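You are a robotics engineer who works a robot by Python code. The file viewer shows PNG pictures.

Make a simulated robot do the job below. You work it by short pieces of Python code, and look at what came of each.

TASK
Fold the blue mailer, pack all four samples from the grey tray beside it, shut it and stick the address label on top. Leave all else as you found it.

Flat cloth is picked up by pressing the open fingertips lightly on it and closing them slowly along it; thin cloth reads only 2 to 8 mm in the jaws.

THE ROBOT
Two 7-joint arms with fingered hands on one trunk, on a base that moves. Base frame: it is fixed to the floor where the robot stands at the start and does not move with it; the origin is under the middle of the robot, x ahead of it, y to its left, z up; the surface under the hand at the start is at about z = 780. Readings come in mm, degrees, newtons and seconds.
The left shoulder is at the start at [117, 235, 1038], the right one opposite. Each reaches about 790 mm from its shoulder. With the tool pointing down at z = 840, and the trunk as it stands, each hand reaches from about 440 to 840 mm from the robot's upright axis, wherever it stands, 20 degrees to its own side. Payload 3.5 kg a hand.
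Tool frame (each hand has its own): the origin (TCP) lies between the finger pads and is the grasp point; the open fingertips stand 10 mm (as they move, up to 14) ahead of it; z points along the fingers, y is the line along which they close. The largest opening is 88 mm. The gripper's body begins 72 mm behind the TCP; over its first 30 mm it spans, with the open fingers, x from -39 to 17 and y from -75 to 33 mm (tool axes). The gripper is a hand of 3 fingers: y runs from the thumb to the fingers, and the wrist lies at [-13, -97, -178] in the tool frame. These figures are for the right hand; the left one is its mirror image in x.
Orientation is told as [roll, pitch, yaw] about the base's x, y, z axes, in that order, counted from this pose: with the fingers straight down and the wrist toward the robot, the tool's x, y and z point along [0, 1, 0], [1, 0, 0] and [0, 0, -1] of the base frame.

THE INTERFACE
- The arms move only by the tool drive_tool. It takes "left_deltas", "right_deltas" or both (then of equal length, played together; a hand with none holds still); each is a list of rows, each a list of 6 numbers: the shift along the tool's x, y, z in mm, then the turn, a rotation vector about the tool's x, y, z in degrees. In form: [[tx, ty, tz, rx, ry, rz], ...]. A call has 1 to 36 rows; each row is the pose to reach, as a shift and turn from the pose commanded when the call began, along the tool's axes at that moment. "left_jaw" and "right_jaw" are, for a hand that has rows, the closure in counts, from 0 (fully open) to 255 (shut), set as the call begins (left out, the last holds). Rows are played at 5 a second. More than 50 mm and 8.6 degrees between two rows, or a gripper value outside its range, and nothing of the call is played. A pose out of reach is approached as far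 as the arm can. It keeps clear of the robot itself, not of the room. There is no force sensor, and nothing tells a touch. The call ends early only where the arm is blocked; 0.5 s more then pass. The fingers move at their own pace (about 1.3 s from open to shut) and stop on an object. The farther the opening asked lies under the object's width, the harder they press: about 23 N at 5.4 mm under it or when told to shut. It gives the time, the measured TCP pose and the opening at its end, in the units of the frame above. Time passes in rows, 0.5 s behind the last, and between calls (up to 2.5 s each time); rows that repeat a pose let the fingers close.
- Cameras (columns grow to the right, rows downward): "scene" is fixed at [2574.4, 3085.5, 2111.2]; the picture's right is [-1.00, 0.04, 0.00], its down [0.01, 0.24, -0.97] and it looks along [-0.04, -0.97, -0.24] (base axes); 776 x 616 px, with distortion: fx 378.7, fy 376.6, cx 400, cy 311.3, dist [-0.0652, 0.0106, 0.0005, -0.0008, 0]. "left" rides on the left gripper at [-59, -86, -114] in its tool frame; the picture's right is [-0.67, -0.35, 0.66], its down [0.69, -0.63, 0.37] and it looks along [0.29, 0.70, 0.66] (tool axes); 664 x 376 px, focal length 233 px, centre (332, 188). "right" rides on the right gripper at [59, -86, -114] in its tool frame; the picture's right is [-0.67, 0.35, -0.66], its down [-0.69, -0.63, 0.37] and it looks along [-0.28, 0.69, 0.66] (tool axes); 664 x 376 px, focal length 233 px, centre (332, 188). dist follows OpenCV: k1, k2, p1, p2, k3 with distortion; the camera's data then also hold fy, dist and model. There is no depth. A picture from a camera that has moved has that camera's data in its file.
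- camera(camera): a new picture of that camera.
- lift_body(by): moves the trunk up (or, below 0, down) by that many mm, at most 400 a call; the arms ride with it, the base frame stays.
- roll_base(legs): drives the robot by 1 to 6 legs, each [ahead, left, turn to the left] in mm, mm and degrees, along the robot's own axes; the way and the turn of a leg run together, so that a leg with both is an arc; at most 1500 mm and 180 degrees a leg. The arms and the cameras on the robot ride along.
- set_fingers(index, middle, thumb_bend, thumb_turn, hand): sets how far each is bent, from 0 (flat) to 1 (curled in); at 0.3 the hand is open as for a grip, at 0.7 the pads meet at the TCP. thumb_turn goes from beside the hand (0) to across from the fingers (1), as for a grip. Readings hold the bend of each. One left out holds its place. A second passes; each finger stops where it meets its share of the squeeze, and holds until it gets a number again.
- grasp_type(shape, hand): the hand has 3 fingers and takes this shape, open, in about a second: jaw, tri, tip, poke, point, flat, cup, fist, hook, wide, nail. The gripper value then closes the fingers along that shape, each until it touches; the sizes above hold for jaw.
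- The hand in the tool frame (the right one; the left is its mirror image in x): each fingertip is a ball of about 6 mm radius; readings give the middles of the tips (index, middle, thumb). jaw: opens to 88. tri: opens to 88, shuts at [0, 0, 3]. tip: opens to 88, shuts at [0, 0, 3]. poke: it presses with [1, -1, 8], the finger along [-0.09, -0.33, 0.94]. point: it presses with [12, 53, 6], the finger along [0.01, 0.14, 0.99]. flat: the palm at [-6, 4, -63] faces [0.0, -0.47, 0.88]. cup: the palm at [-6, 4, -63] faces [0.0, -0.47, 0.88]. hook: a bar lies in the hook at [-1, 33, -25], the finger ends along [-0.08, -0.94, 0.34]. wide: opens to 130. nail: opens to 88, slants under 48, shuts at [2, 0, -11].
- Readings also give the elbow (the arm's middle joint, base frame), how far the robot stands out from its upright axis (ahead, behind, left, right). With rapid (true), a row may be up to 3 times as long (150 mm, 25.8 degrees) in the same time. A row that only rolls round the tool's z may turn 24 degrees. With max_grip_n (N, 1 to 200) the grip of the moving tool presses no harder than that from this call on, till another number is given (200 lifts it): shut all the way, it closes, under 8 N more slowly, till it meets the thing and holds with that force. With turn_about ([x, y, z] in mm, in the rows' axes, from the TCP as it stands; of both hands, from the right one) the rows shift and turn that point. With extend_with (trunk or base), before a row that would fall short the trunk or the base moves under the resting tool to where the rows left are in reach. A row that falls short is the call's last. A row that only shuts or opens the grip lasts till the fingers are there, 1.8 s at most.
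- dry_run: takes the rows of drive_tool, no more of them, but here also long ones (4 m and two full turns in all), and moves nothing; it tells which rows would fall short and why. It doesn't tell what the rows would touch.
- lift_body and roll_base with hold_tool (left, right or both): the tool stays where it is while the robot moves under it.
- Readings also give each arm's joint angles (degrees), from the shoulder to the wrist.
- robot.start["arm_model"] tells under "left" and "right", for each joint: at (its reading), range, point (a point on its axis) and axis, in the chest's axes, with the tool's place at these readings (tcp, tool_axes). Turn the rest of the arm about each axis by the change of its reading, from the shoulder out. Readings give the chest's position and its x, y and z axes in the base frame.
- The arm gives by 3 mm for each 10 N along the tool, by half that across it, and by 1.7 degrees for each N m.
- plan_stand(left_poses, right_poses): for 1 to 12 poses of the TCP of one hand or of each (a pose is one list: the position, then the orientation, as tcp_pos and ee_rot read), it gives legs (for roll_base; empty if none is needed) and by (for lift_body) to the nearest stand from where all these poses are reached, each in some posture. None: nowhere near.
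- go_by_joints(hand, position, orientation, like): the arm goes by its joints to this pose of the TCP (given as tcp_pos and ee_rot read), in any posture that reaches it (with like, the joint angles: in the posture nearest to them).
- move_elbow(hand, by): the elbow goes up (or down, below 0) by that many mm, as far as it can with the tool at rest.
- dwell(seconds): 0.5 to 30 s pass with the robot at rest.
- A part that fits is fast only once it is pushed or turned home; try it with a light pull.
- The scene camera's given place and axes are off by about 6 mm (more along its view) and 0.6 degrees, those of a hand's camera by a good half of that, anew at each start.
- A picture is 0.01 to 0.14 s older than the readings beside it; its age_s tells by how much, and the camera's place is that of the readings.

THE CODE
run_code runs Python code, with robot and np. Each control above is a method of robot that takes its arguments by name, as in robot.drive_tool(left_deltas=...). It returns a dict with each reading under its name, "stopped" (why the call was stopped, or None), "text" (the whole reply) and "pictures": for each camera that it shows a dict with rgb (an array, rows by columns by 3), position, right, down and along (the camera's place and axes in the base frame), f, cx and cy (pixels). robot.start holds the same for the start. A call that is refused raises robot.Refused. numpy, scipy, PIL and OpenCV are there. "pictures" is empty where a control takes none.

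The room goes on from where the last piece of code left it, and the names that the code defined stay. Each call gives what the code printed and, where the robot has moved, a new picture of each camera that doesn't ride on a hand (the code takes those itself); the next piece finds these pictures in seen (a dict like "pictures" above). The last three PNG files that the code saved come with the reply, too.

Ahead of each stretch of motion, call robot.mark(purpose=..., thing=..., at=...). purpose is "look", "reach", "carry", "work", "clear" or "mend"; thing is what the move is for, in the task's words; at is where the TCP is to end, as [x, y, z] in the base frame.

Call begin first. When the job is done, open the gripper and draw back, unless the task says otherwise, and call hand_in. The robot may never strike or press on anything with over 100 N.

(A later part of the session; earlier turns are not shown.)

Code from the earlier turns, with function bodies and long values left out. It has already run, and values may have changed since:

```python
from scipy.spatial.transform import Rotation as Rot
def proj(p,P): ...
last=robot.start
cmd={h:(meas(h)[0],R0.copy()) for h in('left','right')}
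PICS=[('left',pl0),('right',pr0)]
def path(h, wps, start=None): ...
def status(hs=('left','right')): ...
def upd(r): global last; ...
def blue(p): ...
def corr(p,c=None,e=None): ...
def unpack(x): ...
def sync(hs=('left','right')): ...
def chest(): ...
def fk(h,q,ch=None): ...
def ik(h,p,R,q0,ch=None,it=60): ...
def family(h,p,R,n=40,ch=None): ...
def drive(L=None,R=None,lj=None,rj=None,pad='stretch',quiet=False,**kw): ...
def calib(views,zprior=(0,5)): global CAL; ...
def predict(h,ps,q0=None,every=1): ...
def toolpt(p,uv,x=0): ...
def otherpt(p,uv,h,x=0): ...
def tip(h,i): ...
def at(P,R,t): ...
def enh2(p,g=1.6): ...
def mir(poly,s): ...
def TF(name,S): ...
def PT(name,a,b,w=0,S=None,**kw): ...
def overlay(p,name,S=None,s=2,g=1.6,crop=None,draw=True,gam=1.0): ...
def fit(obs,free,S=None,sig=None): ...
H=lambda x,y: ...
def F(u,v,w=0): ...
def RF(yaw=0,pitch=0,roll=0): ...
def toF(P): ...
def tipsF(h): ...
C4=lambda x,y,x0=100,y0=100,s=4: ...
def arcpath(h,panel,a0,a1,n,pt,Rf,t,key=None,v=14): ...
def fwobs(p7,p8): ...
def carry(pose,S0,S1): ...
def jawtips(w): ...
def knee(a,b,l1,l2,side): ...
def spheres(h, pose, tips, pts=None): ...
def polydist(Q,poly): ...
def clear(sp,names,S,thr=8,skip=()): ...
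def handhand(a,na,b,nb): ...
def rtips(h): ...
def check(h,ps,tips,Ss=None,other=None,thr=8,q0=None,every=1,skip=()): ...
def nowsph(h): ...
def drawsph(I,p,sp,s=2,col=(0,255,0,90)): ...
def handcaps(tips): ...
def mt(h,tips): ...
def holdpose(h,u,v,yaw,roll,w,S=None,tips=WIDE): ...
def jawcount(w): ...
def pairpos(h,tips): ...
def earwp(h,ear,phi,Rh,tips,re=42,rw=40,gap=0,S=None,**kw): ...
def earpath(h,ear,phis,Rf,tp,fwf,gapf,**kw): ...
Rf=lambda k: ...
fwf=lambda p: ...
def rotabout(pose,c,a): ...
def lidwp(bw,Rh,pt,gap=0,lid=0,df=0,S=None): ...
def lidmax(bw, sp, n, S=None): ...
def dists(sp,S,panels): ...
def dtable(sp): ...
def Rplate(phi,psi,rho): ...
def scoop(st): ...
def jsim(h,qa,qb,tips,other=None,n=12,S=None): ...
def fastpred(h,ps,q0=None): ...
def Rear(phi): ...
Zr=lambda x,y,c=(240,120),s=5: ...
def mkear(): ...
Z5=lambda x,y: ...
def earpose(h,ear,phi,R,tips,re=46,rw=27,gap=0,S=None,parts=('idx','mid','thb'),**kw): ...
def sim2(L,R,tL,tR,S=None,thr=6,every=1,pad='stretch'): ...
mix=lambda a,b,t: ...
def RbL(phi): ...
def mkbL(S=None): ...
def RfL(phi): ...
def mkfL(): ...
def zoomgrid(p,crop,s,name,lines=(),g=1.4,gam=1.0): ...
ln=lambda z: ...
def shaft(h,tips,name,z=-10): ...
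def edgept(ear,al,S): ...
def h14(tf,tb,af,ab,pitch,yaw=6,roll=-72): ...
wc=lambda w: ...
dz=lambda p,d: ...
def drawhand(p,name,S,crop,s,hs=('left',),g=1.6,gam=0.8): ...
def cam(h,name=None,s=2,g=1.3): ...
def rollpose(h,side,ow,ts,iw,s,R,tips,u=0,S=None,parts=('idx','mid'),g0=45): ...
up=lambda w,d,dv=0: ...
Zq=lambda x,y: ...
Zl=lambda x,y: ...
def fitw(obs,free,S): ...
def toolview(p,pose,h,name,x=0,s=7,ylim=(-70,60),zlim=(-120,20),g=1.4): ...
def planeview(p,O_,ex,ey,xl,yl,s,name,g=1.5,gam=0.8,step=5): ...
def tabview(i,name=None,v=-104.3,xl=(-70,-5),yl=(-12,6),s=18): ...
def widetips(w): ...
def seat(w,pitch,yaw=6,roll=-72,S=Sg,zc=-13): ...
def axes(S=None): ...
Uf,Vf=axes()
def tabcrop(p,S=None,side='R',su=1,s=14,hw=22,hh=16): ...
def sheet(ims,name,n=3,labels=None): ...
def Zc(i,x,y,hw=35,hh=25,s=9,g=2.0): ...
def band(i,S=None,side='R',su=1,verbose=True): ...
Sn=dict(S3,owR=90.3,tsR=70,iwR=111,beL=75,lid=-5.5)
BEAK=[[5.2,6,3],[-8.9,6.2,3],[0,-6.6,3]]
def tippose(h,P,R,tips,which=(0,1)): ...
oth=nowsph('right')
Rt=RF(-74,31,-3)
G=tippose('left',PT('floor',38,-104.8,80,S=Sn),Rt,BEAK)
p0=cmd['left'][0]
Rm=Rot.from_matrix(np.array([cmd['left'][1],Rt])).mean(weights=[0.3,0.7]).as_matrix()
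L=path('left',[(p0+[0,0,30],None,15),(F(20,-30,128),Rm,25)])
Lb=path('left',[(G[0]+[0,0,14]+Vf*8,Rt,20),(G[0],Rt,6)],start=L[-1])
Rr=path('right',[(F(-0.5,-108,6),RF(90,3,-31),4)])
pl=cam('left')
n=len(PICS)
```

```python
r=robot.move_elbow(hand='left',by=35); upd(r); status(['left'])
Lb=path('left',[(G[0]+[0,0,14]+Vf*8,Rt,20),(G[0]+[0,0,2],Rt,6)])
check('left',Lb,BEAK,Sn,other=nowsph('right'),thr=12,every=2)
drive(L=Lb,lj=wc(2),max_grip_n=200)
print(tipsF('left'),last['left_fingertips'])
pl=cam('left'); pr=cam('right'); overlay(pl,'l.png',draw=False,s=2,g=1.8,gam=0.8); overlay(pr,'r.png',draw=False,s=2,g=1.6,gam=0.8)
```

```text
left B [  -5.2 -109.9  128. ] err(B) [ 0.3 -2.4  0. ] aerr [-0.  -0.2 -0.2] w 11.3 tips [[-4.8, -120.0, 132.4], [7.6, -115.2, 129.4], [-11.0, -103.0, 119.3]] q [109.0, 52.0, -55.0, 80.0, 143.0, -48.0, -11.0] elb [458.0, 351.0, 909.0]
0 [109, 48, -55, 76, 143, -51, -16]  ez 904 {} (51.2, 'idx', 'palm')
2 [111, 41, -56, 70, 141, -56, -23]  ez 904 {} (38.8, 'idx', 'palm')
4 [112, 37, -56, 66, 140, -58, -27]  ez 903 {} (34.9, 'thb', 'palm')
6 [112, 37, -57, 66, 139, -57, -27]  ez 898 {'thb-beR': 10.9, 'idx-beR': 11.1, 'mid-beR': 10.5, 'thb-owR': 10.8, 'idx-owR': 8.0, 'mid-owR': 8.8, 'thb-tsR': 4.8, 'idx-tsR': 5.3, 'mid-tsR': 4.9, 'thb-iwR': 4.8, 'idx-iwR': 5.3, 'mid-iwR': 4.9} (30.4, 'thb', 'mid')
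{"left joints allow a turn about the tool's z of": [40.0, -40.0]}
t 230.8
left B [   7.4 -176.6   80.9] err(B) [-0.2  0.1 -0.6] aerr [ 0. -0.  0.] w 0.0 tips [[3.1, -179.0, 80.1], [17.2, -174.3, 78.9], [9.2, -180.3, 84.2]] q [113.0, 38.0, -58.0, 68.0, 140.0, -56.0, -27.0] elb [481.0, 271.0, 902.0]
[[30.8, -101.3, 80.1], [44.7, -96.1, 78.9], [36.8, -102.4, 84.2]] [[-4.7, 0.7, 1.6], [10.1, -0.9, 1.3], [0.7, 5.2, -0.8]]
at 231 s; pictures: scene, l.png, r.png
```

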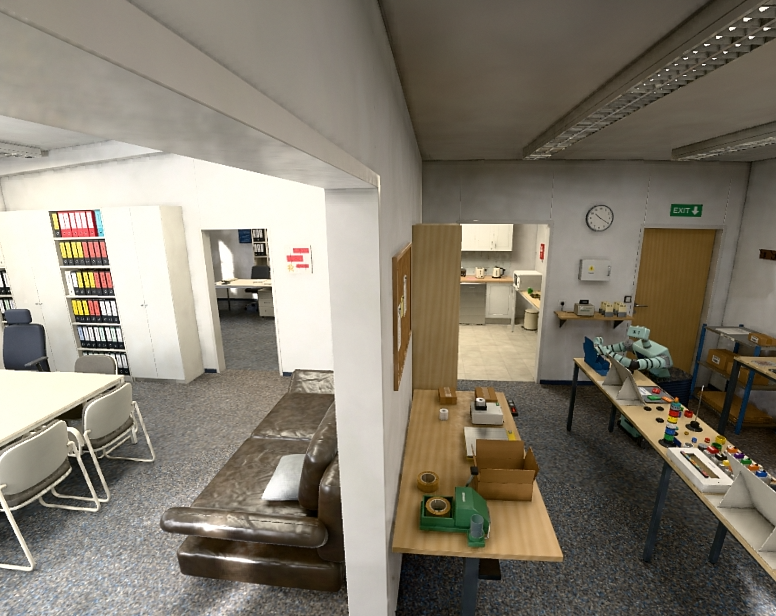

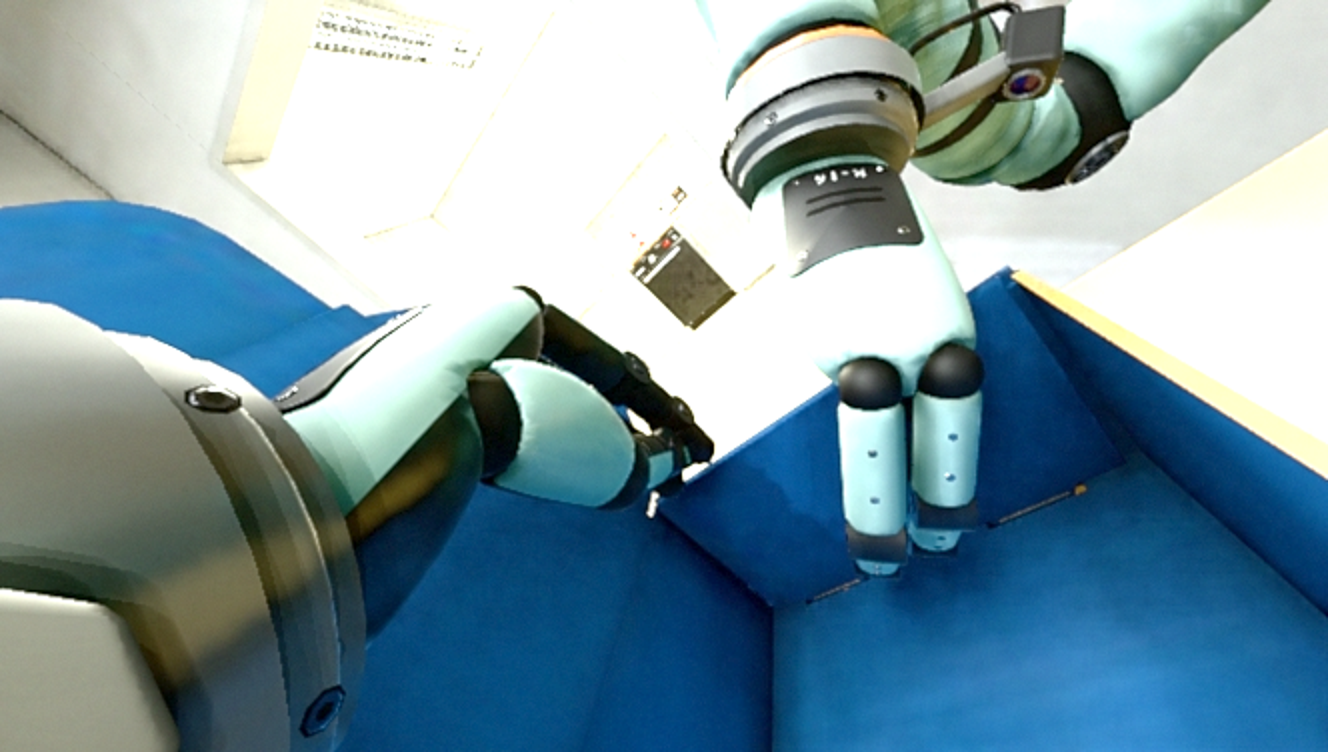

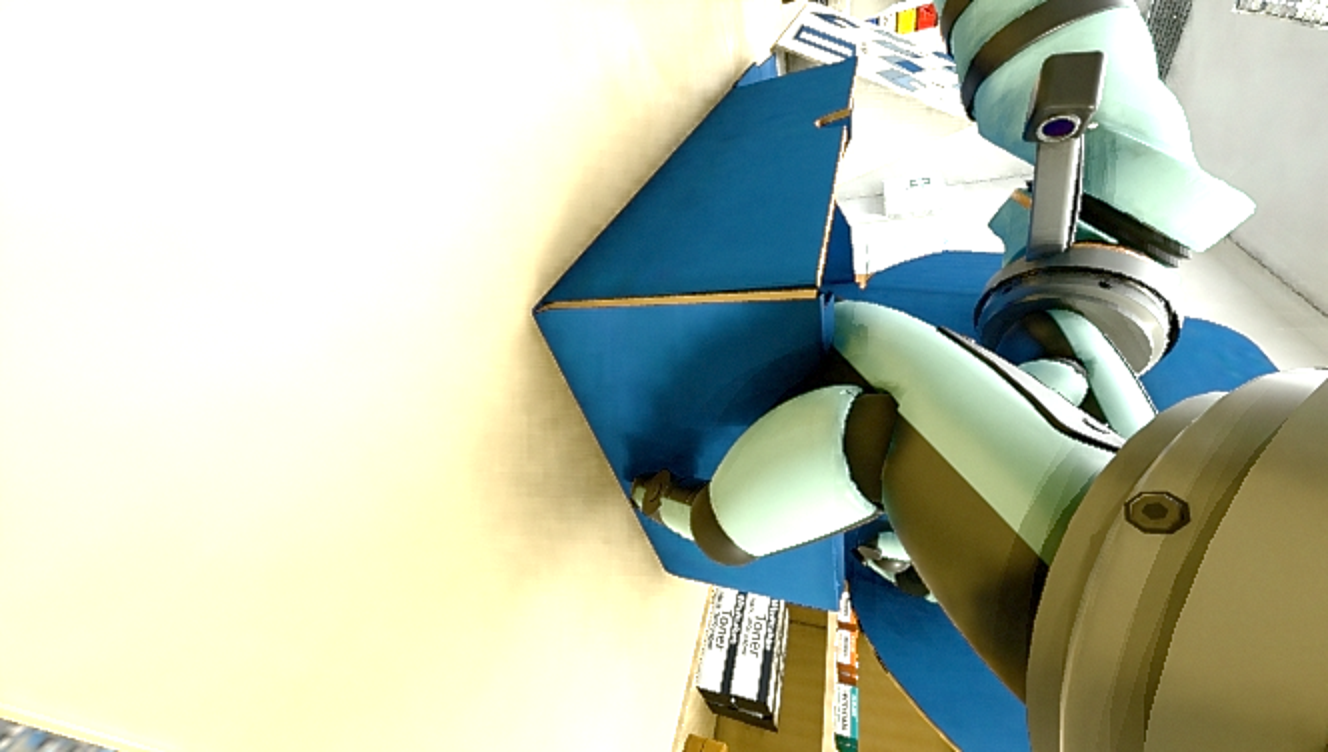

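```python
n=len(PICS); iL=n-2
ims=[]
for k in range(4):
    ims.append(robot.camera(camera='left')['pictures']['left']['rgb'].astype(float))
avg=np.mean(ims+[pl['rgb']],0); pa=dict(pl,rgb=avg)
sheet([overlay(pa,None,draw=False,s=16,g=3.2,gam=0.85,crop=(488,225,570,272)),overlay(pa,None,draw=False,s=16,g=3.2,gam=0.85,crop=(378,270,460,317))],'l.png',1)
overlay(pa,'l2.png',draw=False,s=14,g=2.4,gam=0.85,crop=(470,120,550,190))
print(toF(corr(pl)['position']))
```

```text
[-51.3  17.5 137.6]
at 231 s; pictures: l.png, l2.png
```

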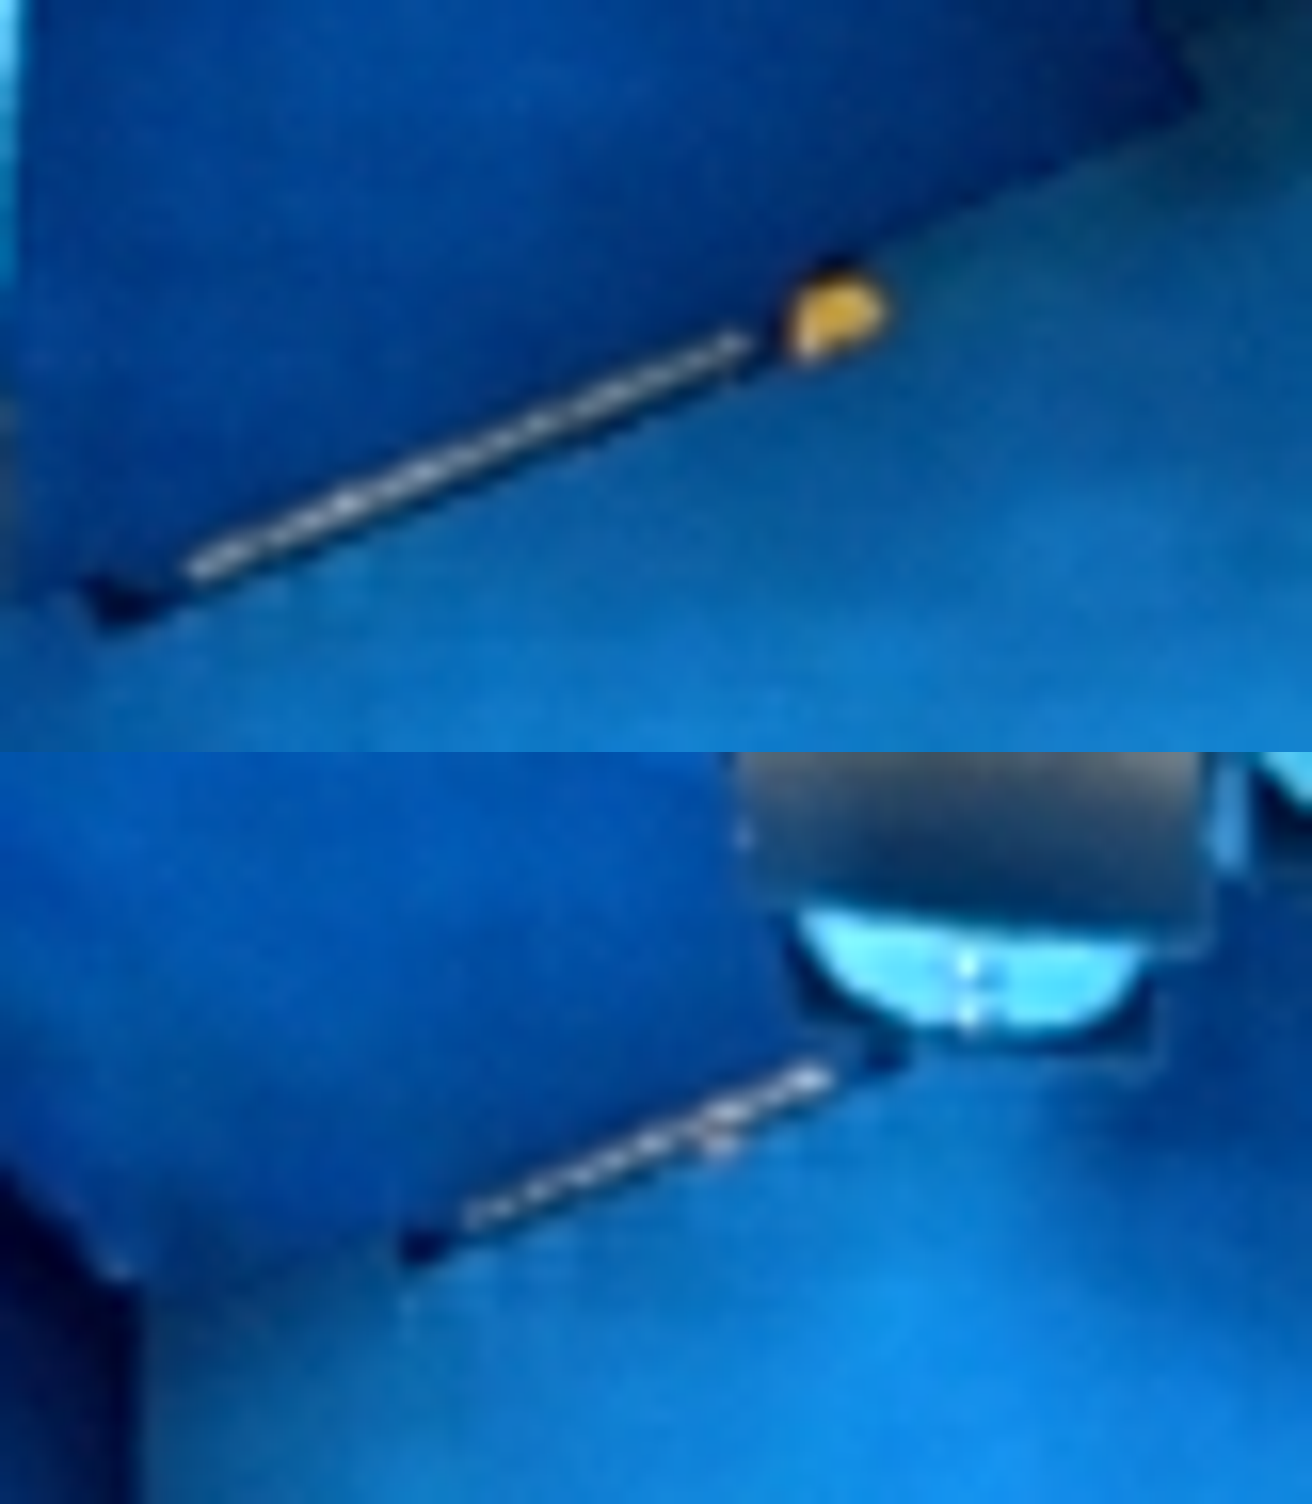

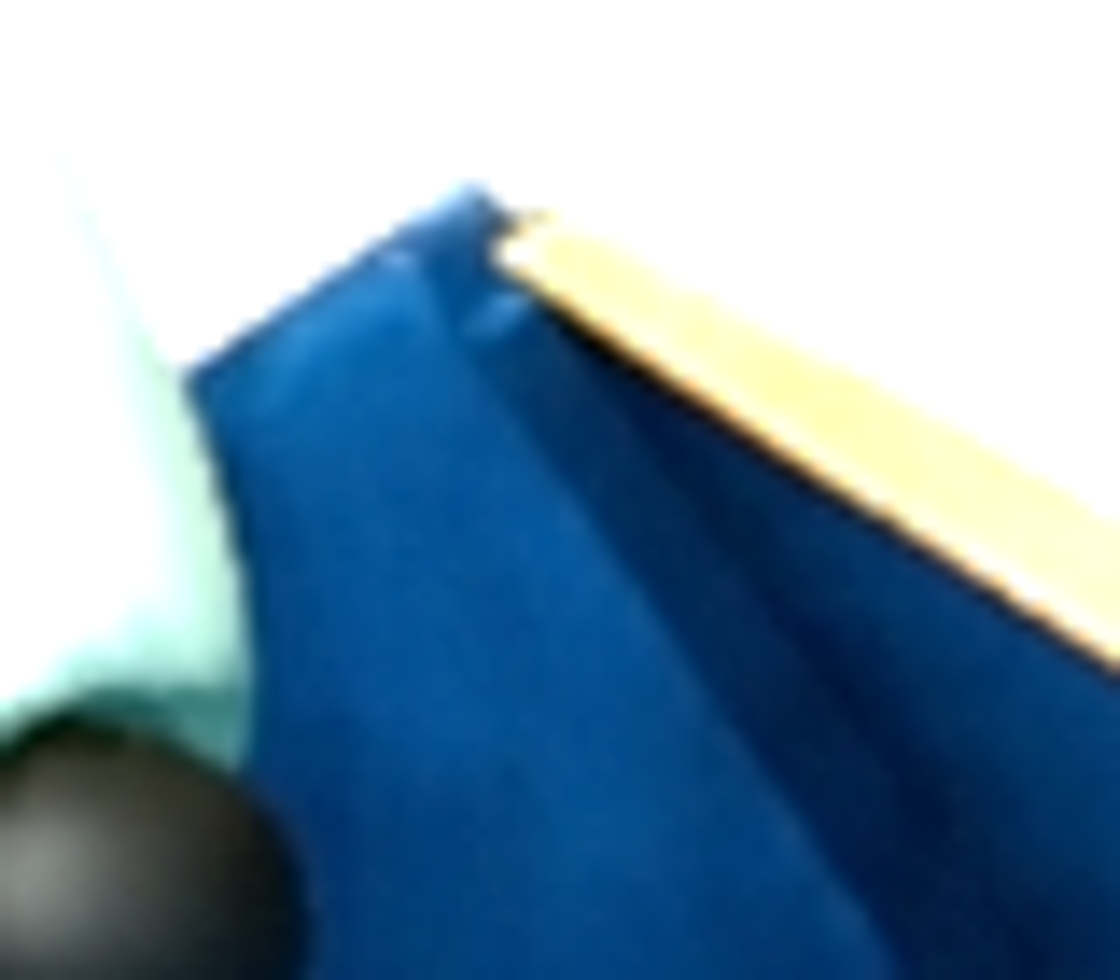

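```python
def avgcam(h,k=4):
    p=cam(h); ims=[p['rgb'].astype(float)]+[robot.camera(camera=h)['pictures'][h]['rgb'].astype(float) for _ in range(k)]
    p['rgb']=np.mean(ims,0); return p
PICS[iL][1]['rgb']=avg
p0=cmd['left'][0]
L=path('left',[(p0-Vf*5,None,5),(p0-Vf*5+[0,0,-14],None,3)])
drive(L=L)
print(tipsF('left'),last['left_fingertips']); status(['right'])
pl=avgcam('left'); pr=cam('right'); n=len(PICS)
def tab2(p,su,S=None,side='R',hw=41,hh=22,s=15):
    sv=1 if side=='L' else -1
    c=proj(corr(p),PT('floor',37*su,sv*105,0,S=S or Sn))[0]; x,y=int(round(c[0])),int(round(c[1]))
    return overlay(p,None,draw=False,s=s,g=3.2,gam=0.85,crop=(x-hw,y-hh,x+hw,y+hh))
sheet([tab2(PICS[iL][1],-1),tab2(pl,-1)],'l.png',1)
sheet([overlay(PICS[i][1],None,draw=False,s=10,g=2.2,gam=0.8,crop=(385,120,440,190)) for i in (iL+1,n-1)],'r2.png',2)
overlay(pl,'l2.png',draw=False,s=4,g=1.8,gam=0.8,crop=(280,120,600,330))
```

```text
{"left joints allow a turn about the tool's z of": [40.0, -30.0]}
t 232.5
left B [   7.4 -181.    74.5] err(B) [-0.2  0.7  7. ] aerr [-0.3  0.1  0.1] w 0.0 tips [[2.0, -185.9, 73.8], [15.9, -178.7, 71.9], [9.1, -184.8, 77.9]] q [112.0, 37.0, -57.0, 68.0, 139.0, -56.0, -28.0] elb [478.0, 274.0, 898.0]
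[[29.8, -108.2, 73.8], [43.6, -100.5, 71.9], [36.9, -106.8, 77.9]] [[-6.3, 2.5, 2.7], [9.0, -1.5, 1.7], [0.7, 5.2, -0.8]]
right B [ -29.3 -186.9   14. ] err(B) [-1.  -2.1  8. ] aerr [0.4 0.4 0. ] w 12.3 tips [[-31.4, -176.3, 11.9], [-20.1, -177.9, 17.9], [-27.3, -192.8, 14.2]] q [75.0, 48.0, -15.0, 115.0, 95.0, -100.0, 0.0] elb [406.0, -387.0, 768.0]
at 232 s; pictures: scene, l.png, r2.png, l2.png
```

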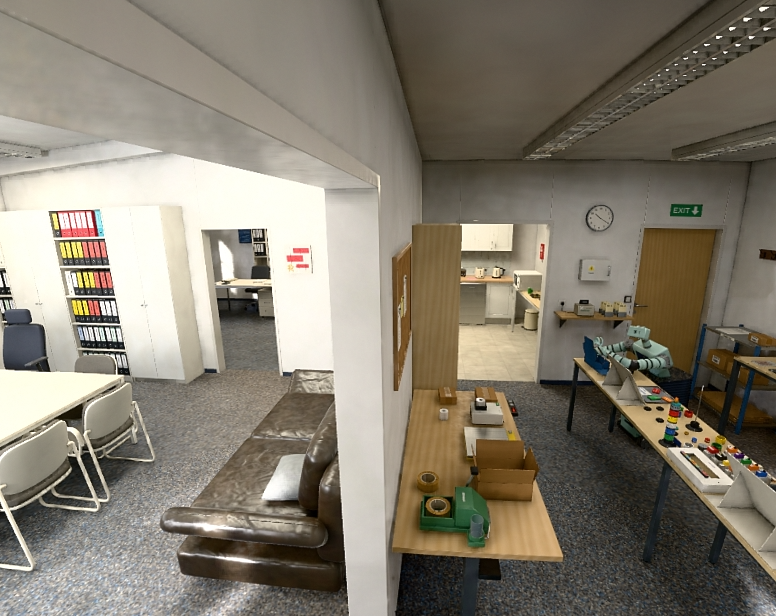

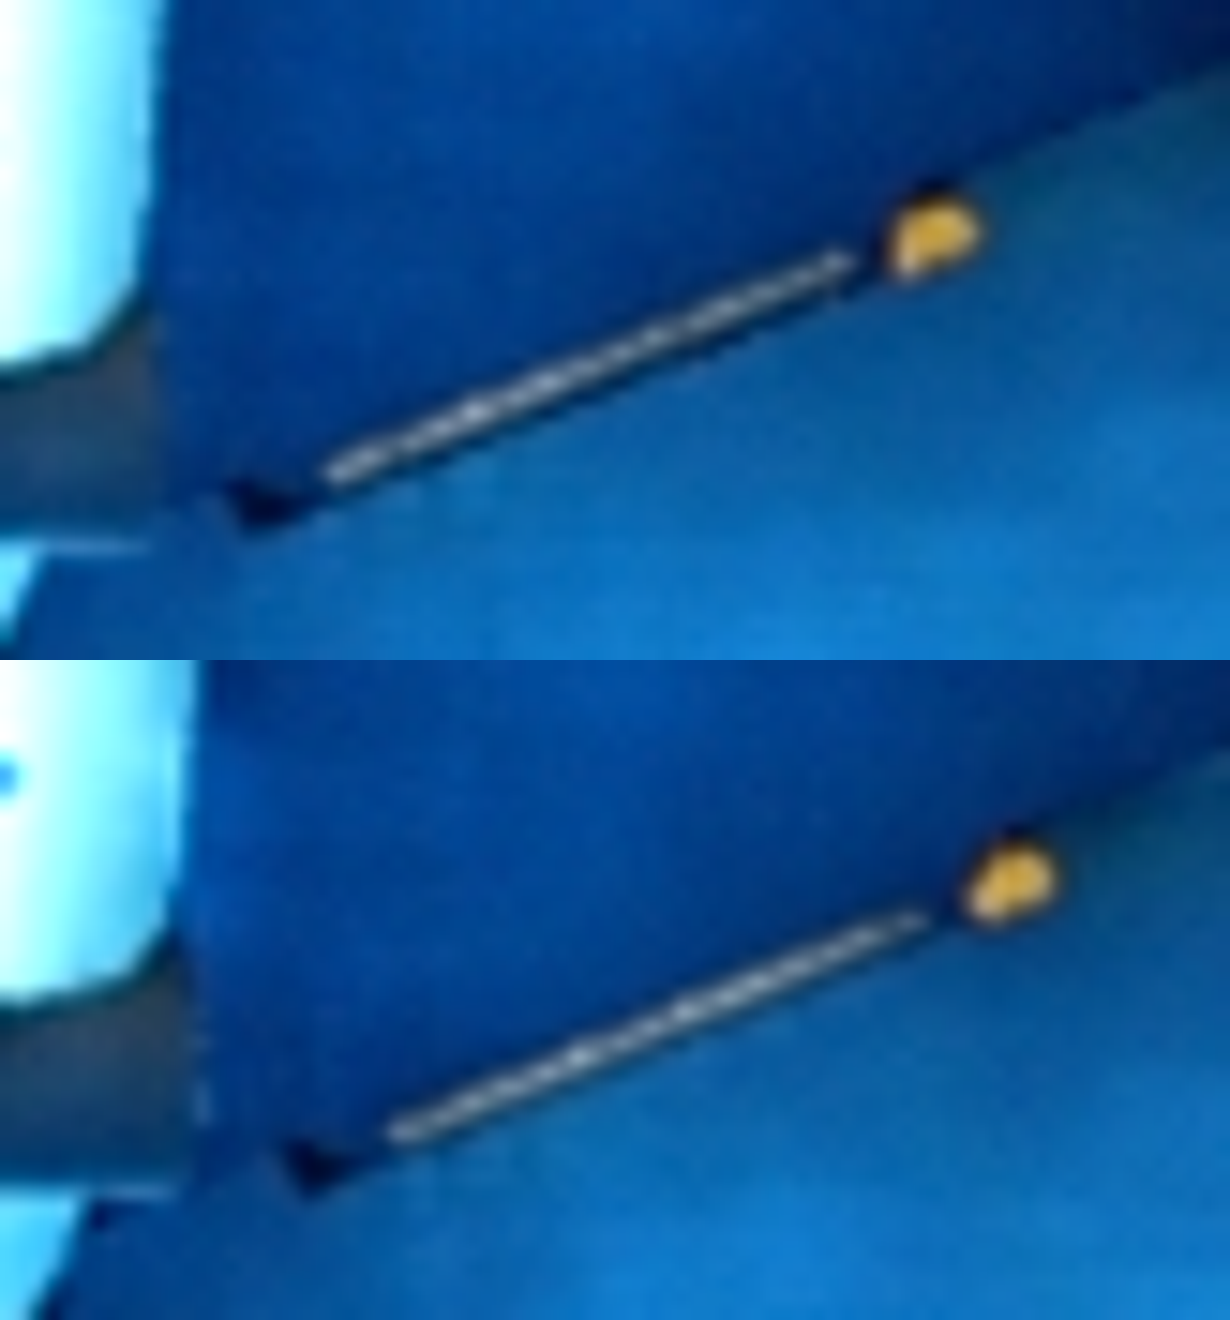

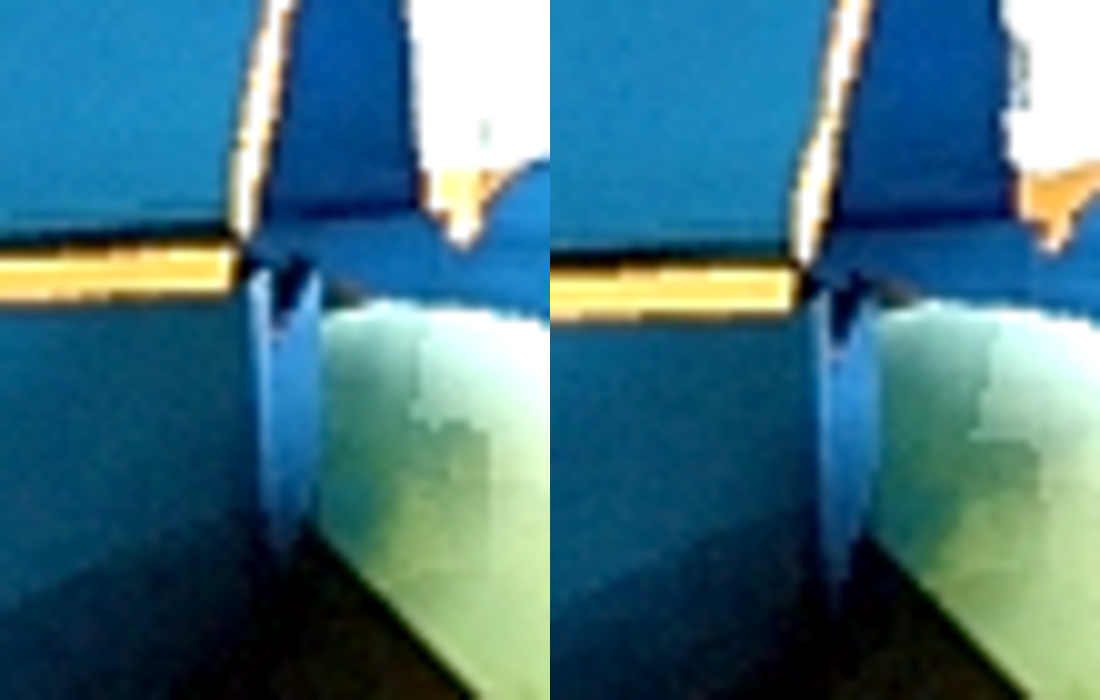

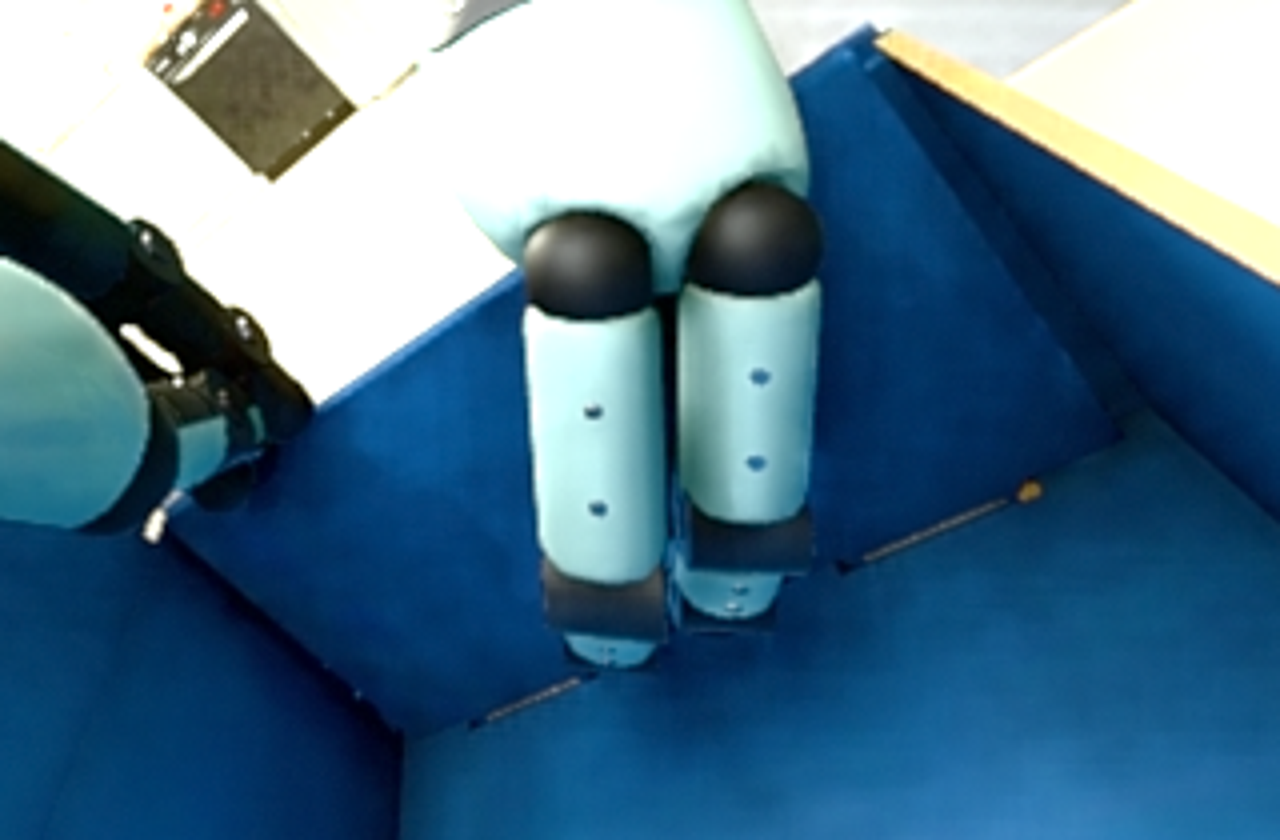

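```python
pLpress=cmd['left']
L=path('left',[(cmd['left'][0]+[0,0,6],None,3)]); L+=[L[-1]]
Rr=path('right',[(F(-1,-106.5,18),RF(90,3,-30),4)])
drive(L=L,R=Rr,rj=jawcount(17))
print(tipsF('left'),tipsF('right'))
pl=avgcam('left'); pr=cam('right'); n=len(PICS)
sheet([tab2(PICS[n-4][1],-1),tab2(pl,-1)],'l.png',1)
sheet([overlay(PICS[i][1],None,draw=False,s=10,g=2.2,gam=0.8,crop=(375,110,440,190)) for i in (n-3,n-1)],'r2.png',2)
overlay(pl,'l2.png',draw=False,s=4,g=1.8,gam=0.8,crop=(280,120,600,330))
```

```text
{"left joints allow a turn about the tool's z of": [40.0, -40.0], "right joints allow a turn about the tool's z of": [150.0, -240.0]}
t 233.8
left B [   8.8 -181.3   74.1] err(B) [1.3 0.4 0.6] aerr [ 0.  -0.1  0.1] w 0.0 tips [[3.4, -186.2, 73.3], [17.5, -180.2, 72.0], [10.5, -185.8, 75.6]] q [112.0, 37.0, -58.0, 69.0, 138.0, -55.0, -26.0] elb [478.0, 271.0, 899.0]
right B [ -28.8 -183.4   17.7] err(B) [ 0.  -0.1 -0.3] aerr [-0.  -0.1 -0.2] w 16.4 tips [[-31.1, -172.5, 14.3], [-18.8, -171.7, 22.3], [-26.6, -193.3, 17.6]] q [77.0, 49.0, -16.0, 115.0, 96.0, -100.0, 2.0] elb [410.0, -386.0, 775.0]
[[31.3, -108.4, 73.3], [45.2, -102.0, 72.0], [38.3, -107.8, 75.6]] [[-3.6, -95.8, 14.3], [8.7, -94.6, 22.3], [1.5, -116.4, 17.6]]
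at 234 s; pictures: scene, l.png, r2.png, l2.png
```

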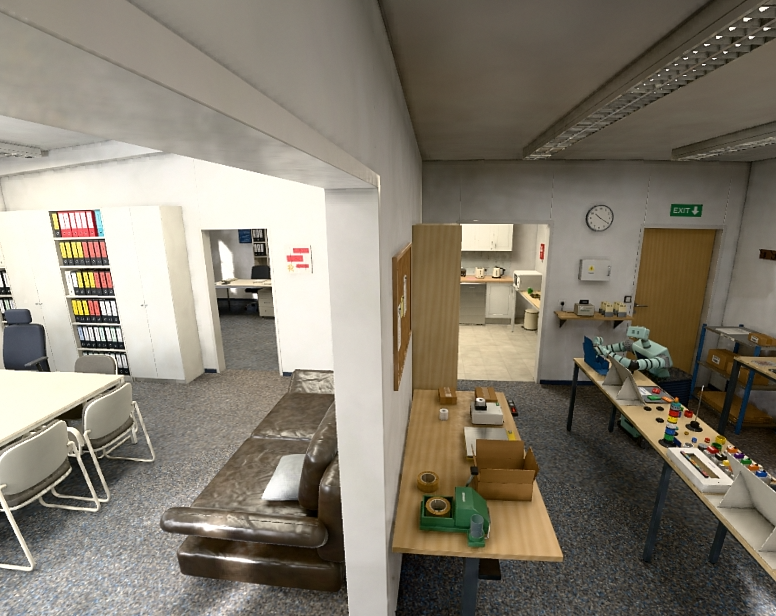

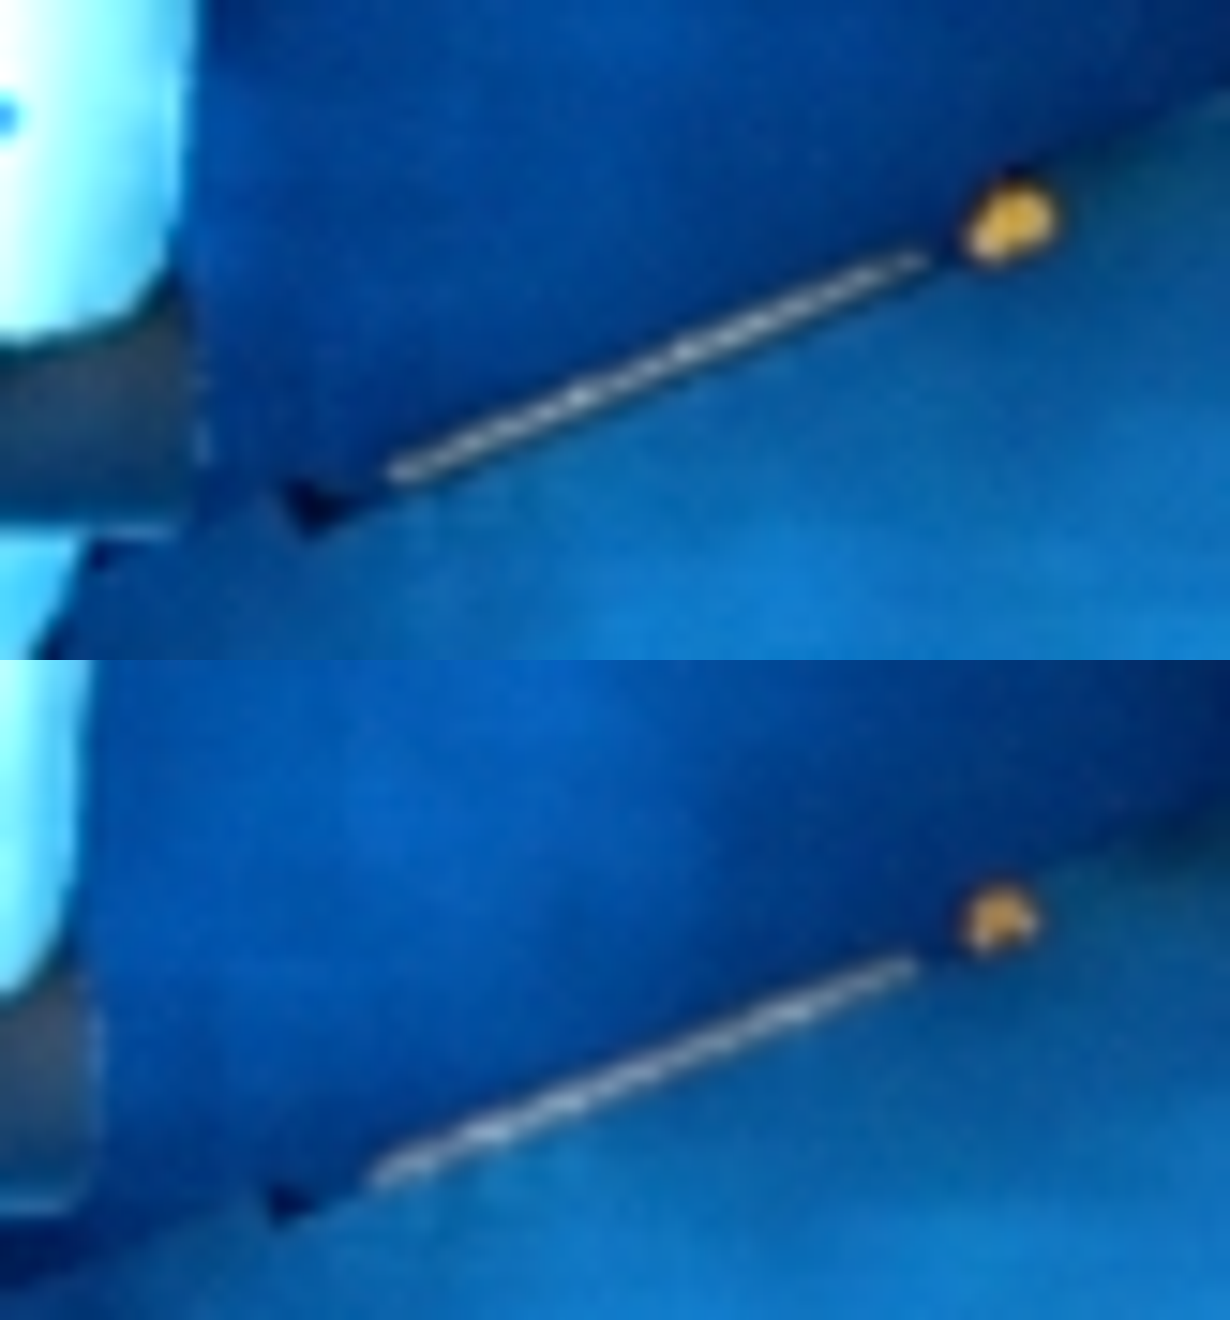

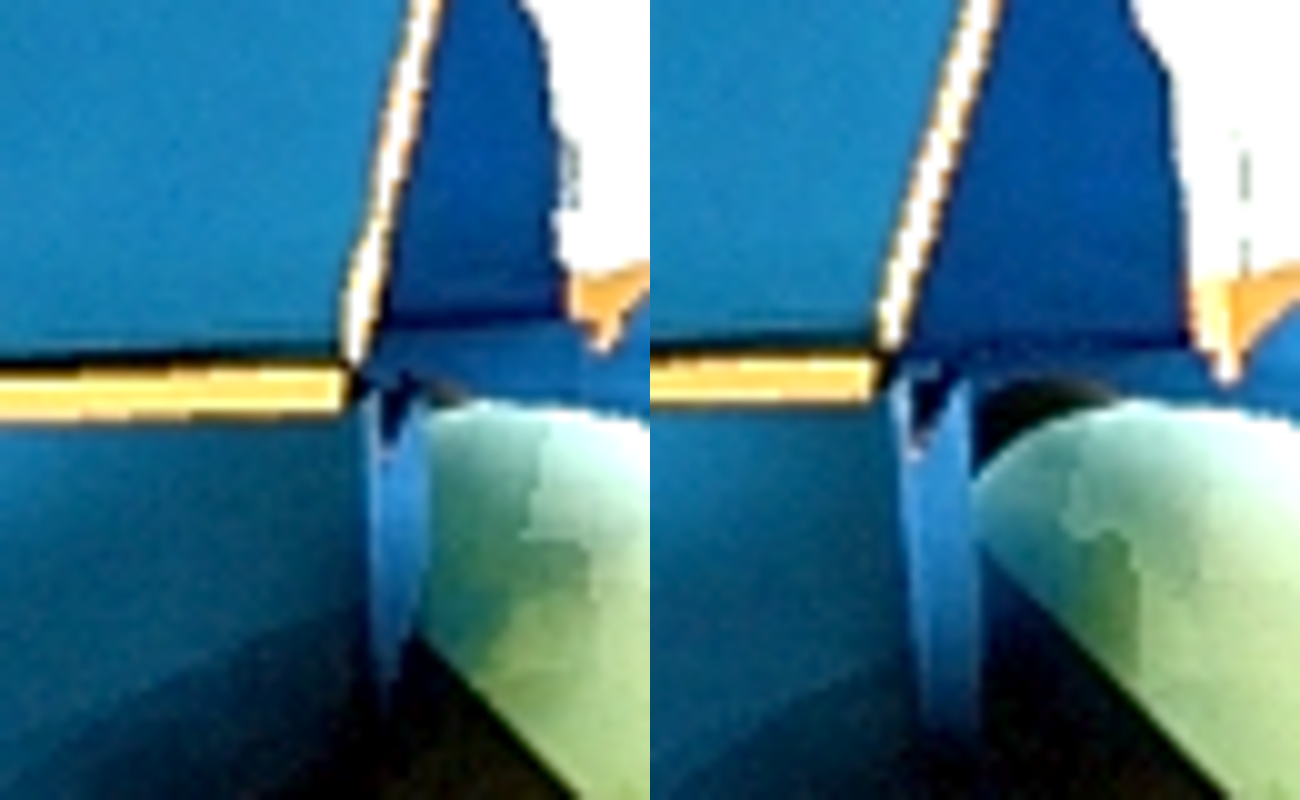

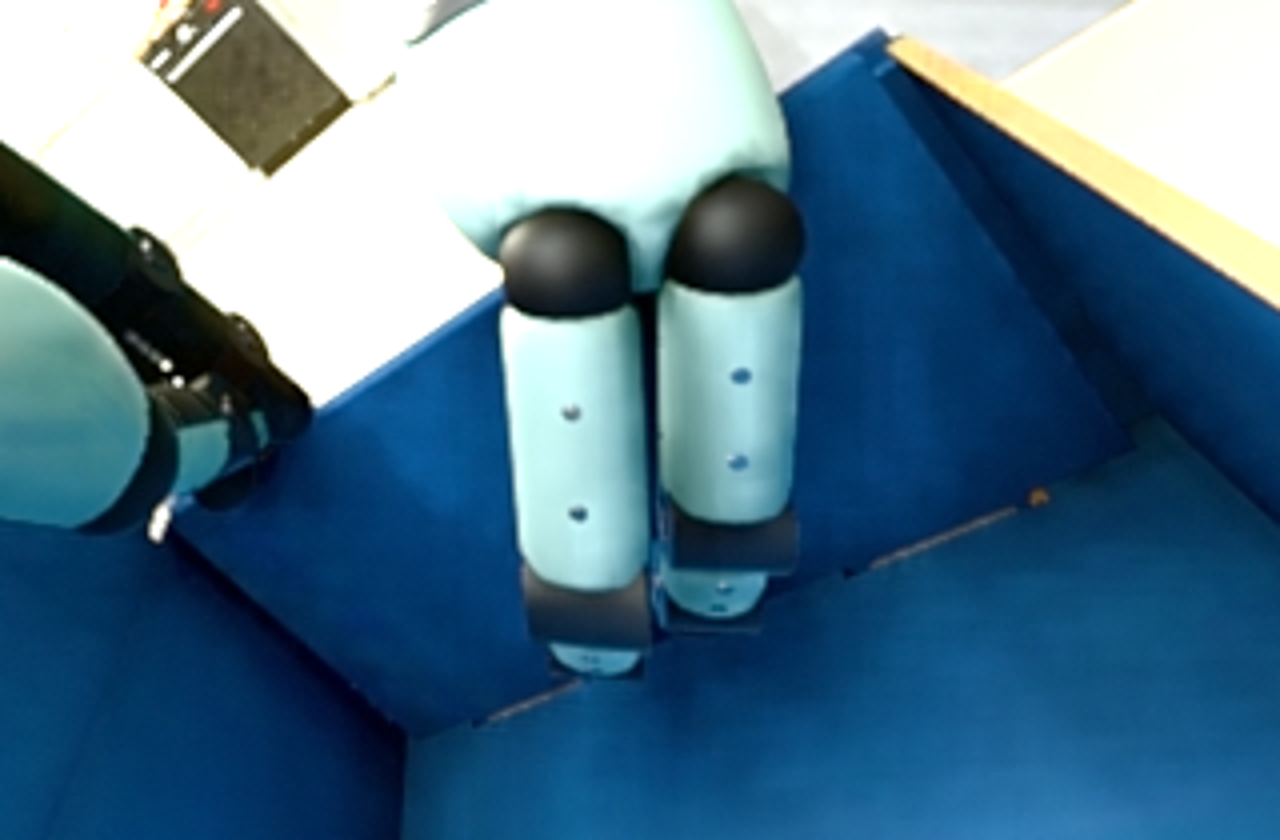

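```python
L=path('left',[(pLpress[0]+[0,0,-3],None,3)])
drive(L=L)
print(tipsF('left'),tipsF('right'))
pl=avgcam('left'); pr=cam('right'); n=len(PICS)
sheet([tab2(PICS[n-4][1],-1),tab2(pl,-1)],'l.png',1)
sheet([overlay(PICS[i][1],None,draw=False,s=10,g=2.2,gam=0.8,crop=(375,110,440,190)) for i in (n-3,n-1)],'r2.png',2)
overlay(pl,'l2.png',draw=False,s=4,g=1.8,gam=0.8,crop=(280,120,600,330))
```

```text
{"left joints allow a turn about the tool's z of": [40.0, -30.0]}
t 235.5
left B [   8.9 -179.7   75.2] err(B) [ 1.4  2.  10.7] aerr [-0.4 -0.2  0.3] w 0.0 tips [[3.6, -187.0, 75.1], [17.6, -178.5, 73.1], [10.5, -183.0, 78.3]] q [112.0, 37.0, -57.0, 69.0, 138.0, -55.0, -27.0] elb [476.0, 271.0, 896.0]
[[31.5, -109.3, 75.1], [45.2, -100.3, 73.1], [38.3, -105.0, 78.3]] [[-2.6, -99.6, 14.5], [8.9, -96.2, 21.1], [0.8, -117.9, 17.5]]
at 236 s; pictures: scene, l.png, r2.png, l2.png
```

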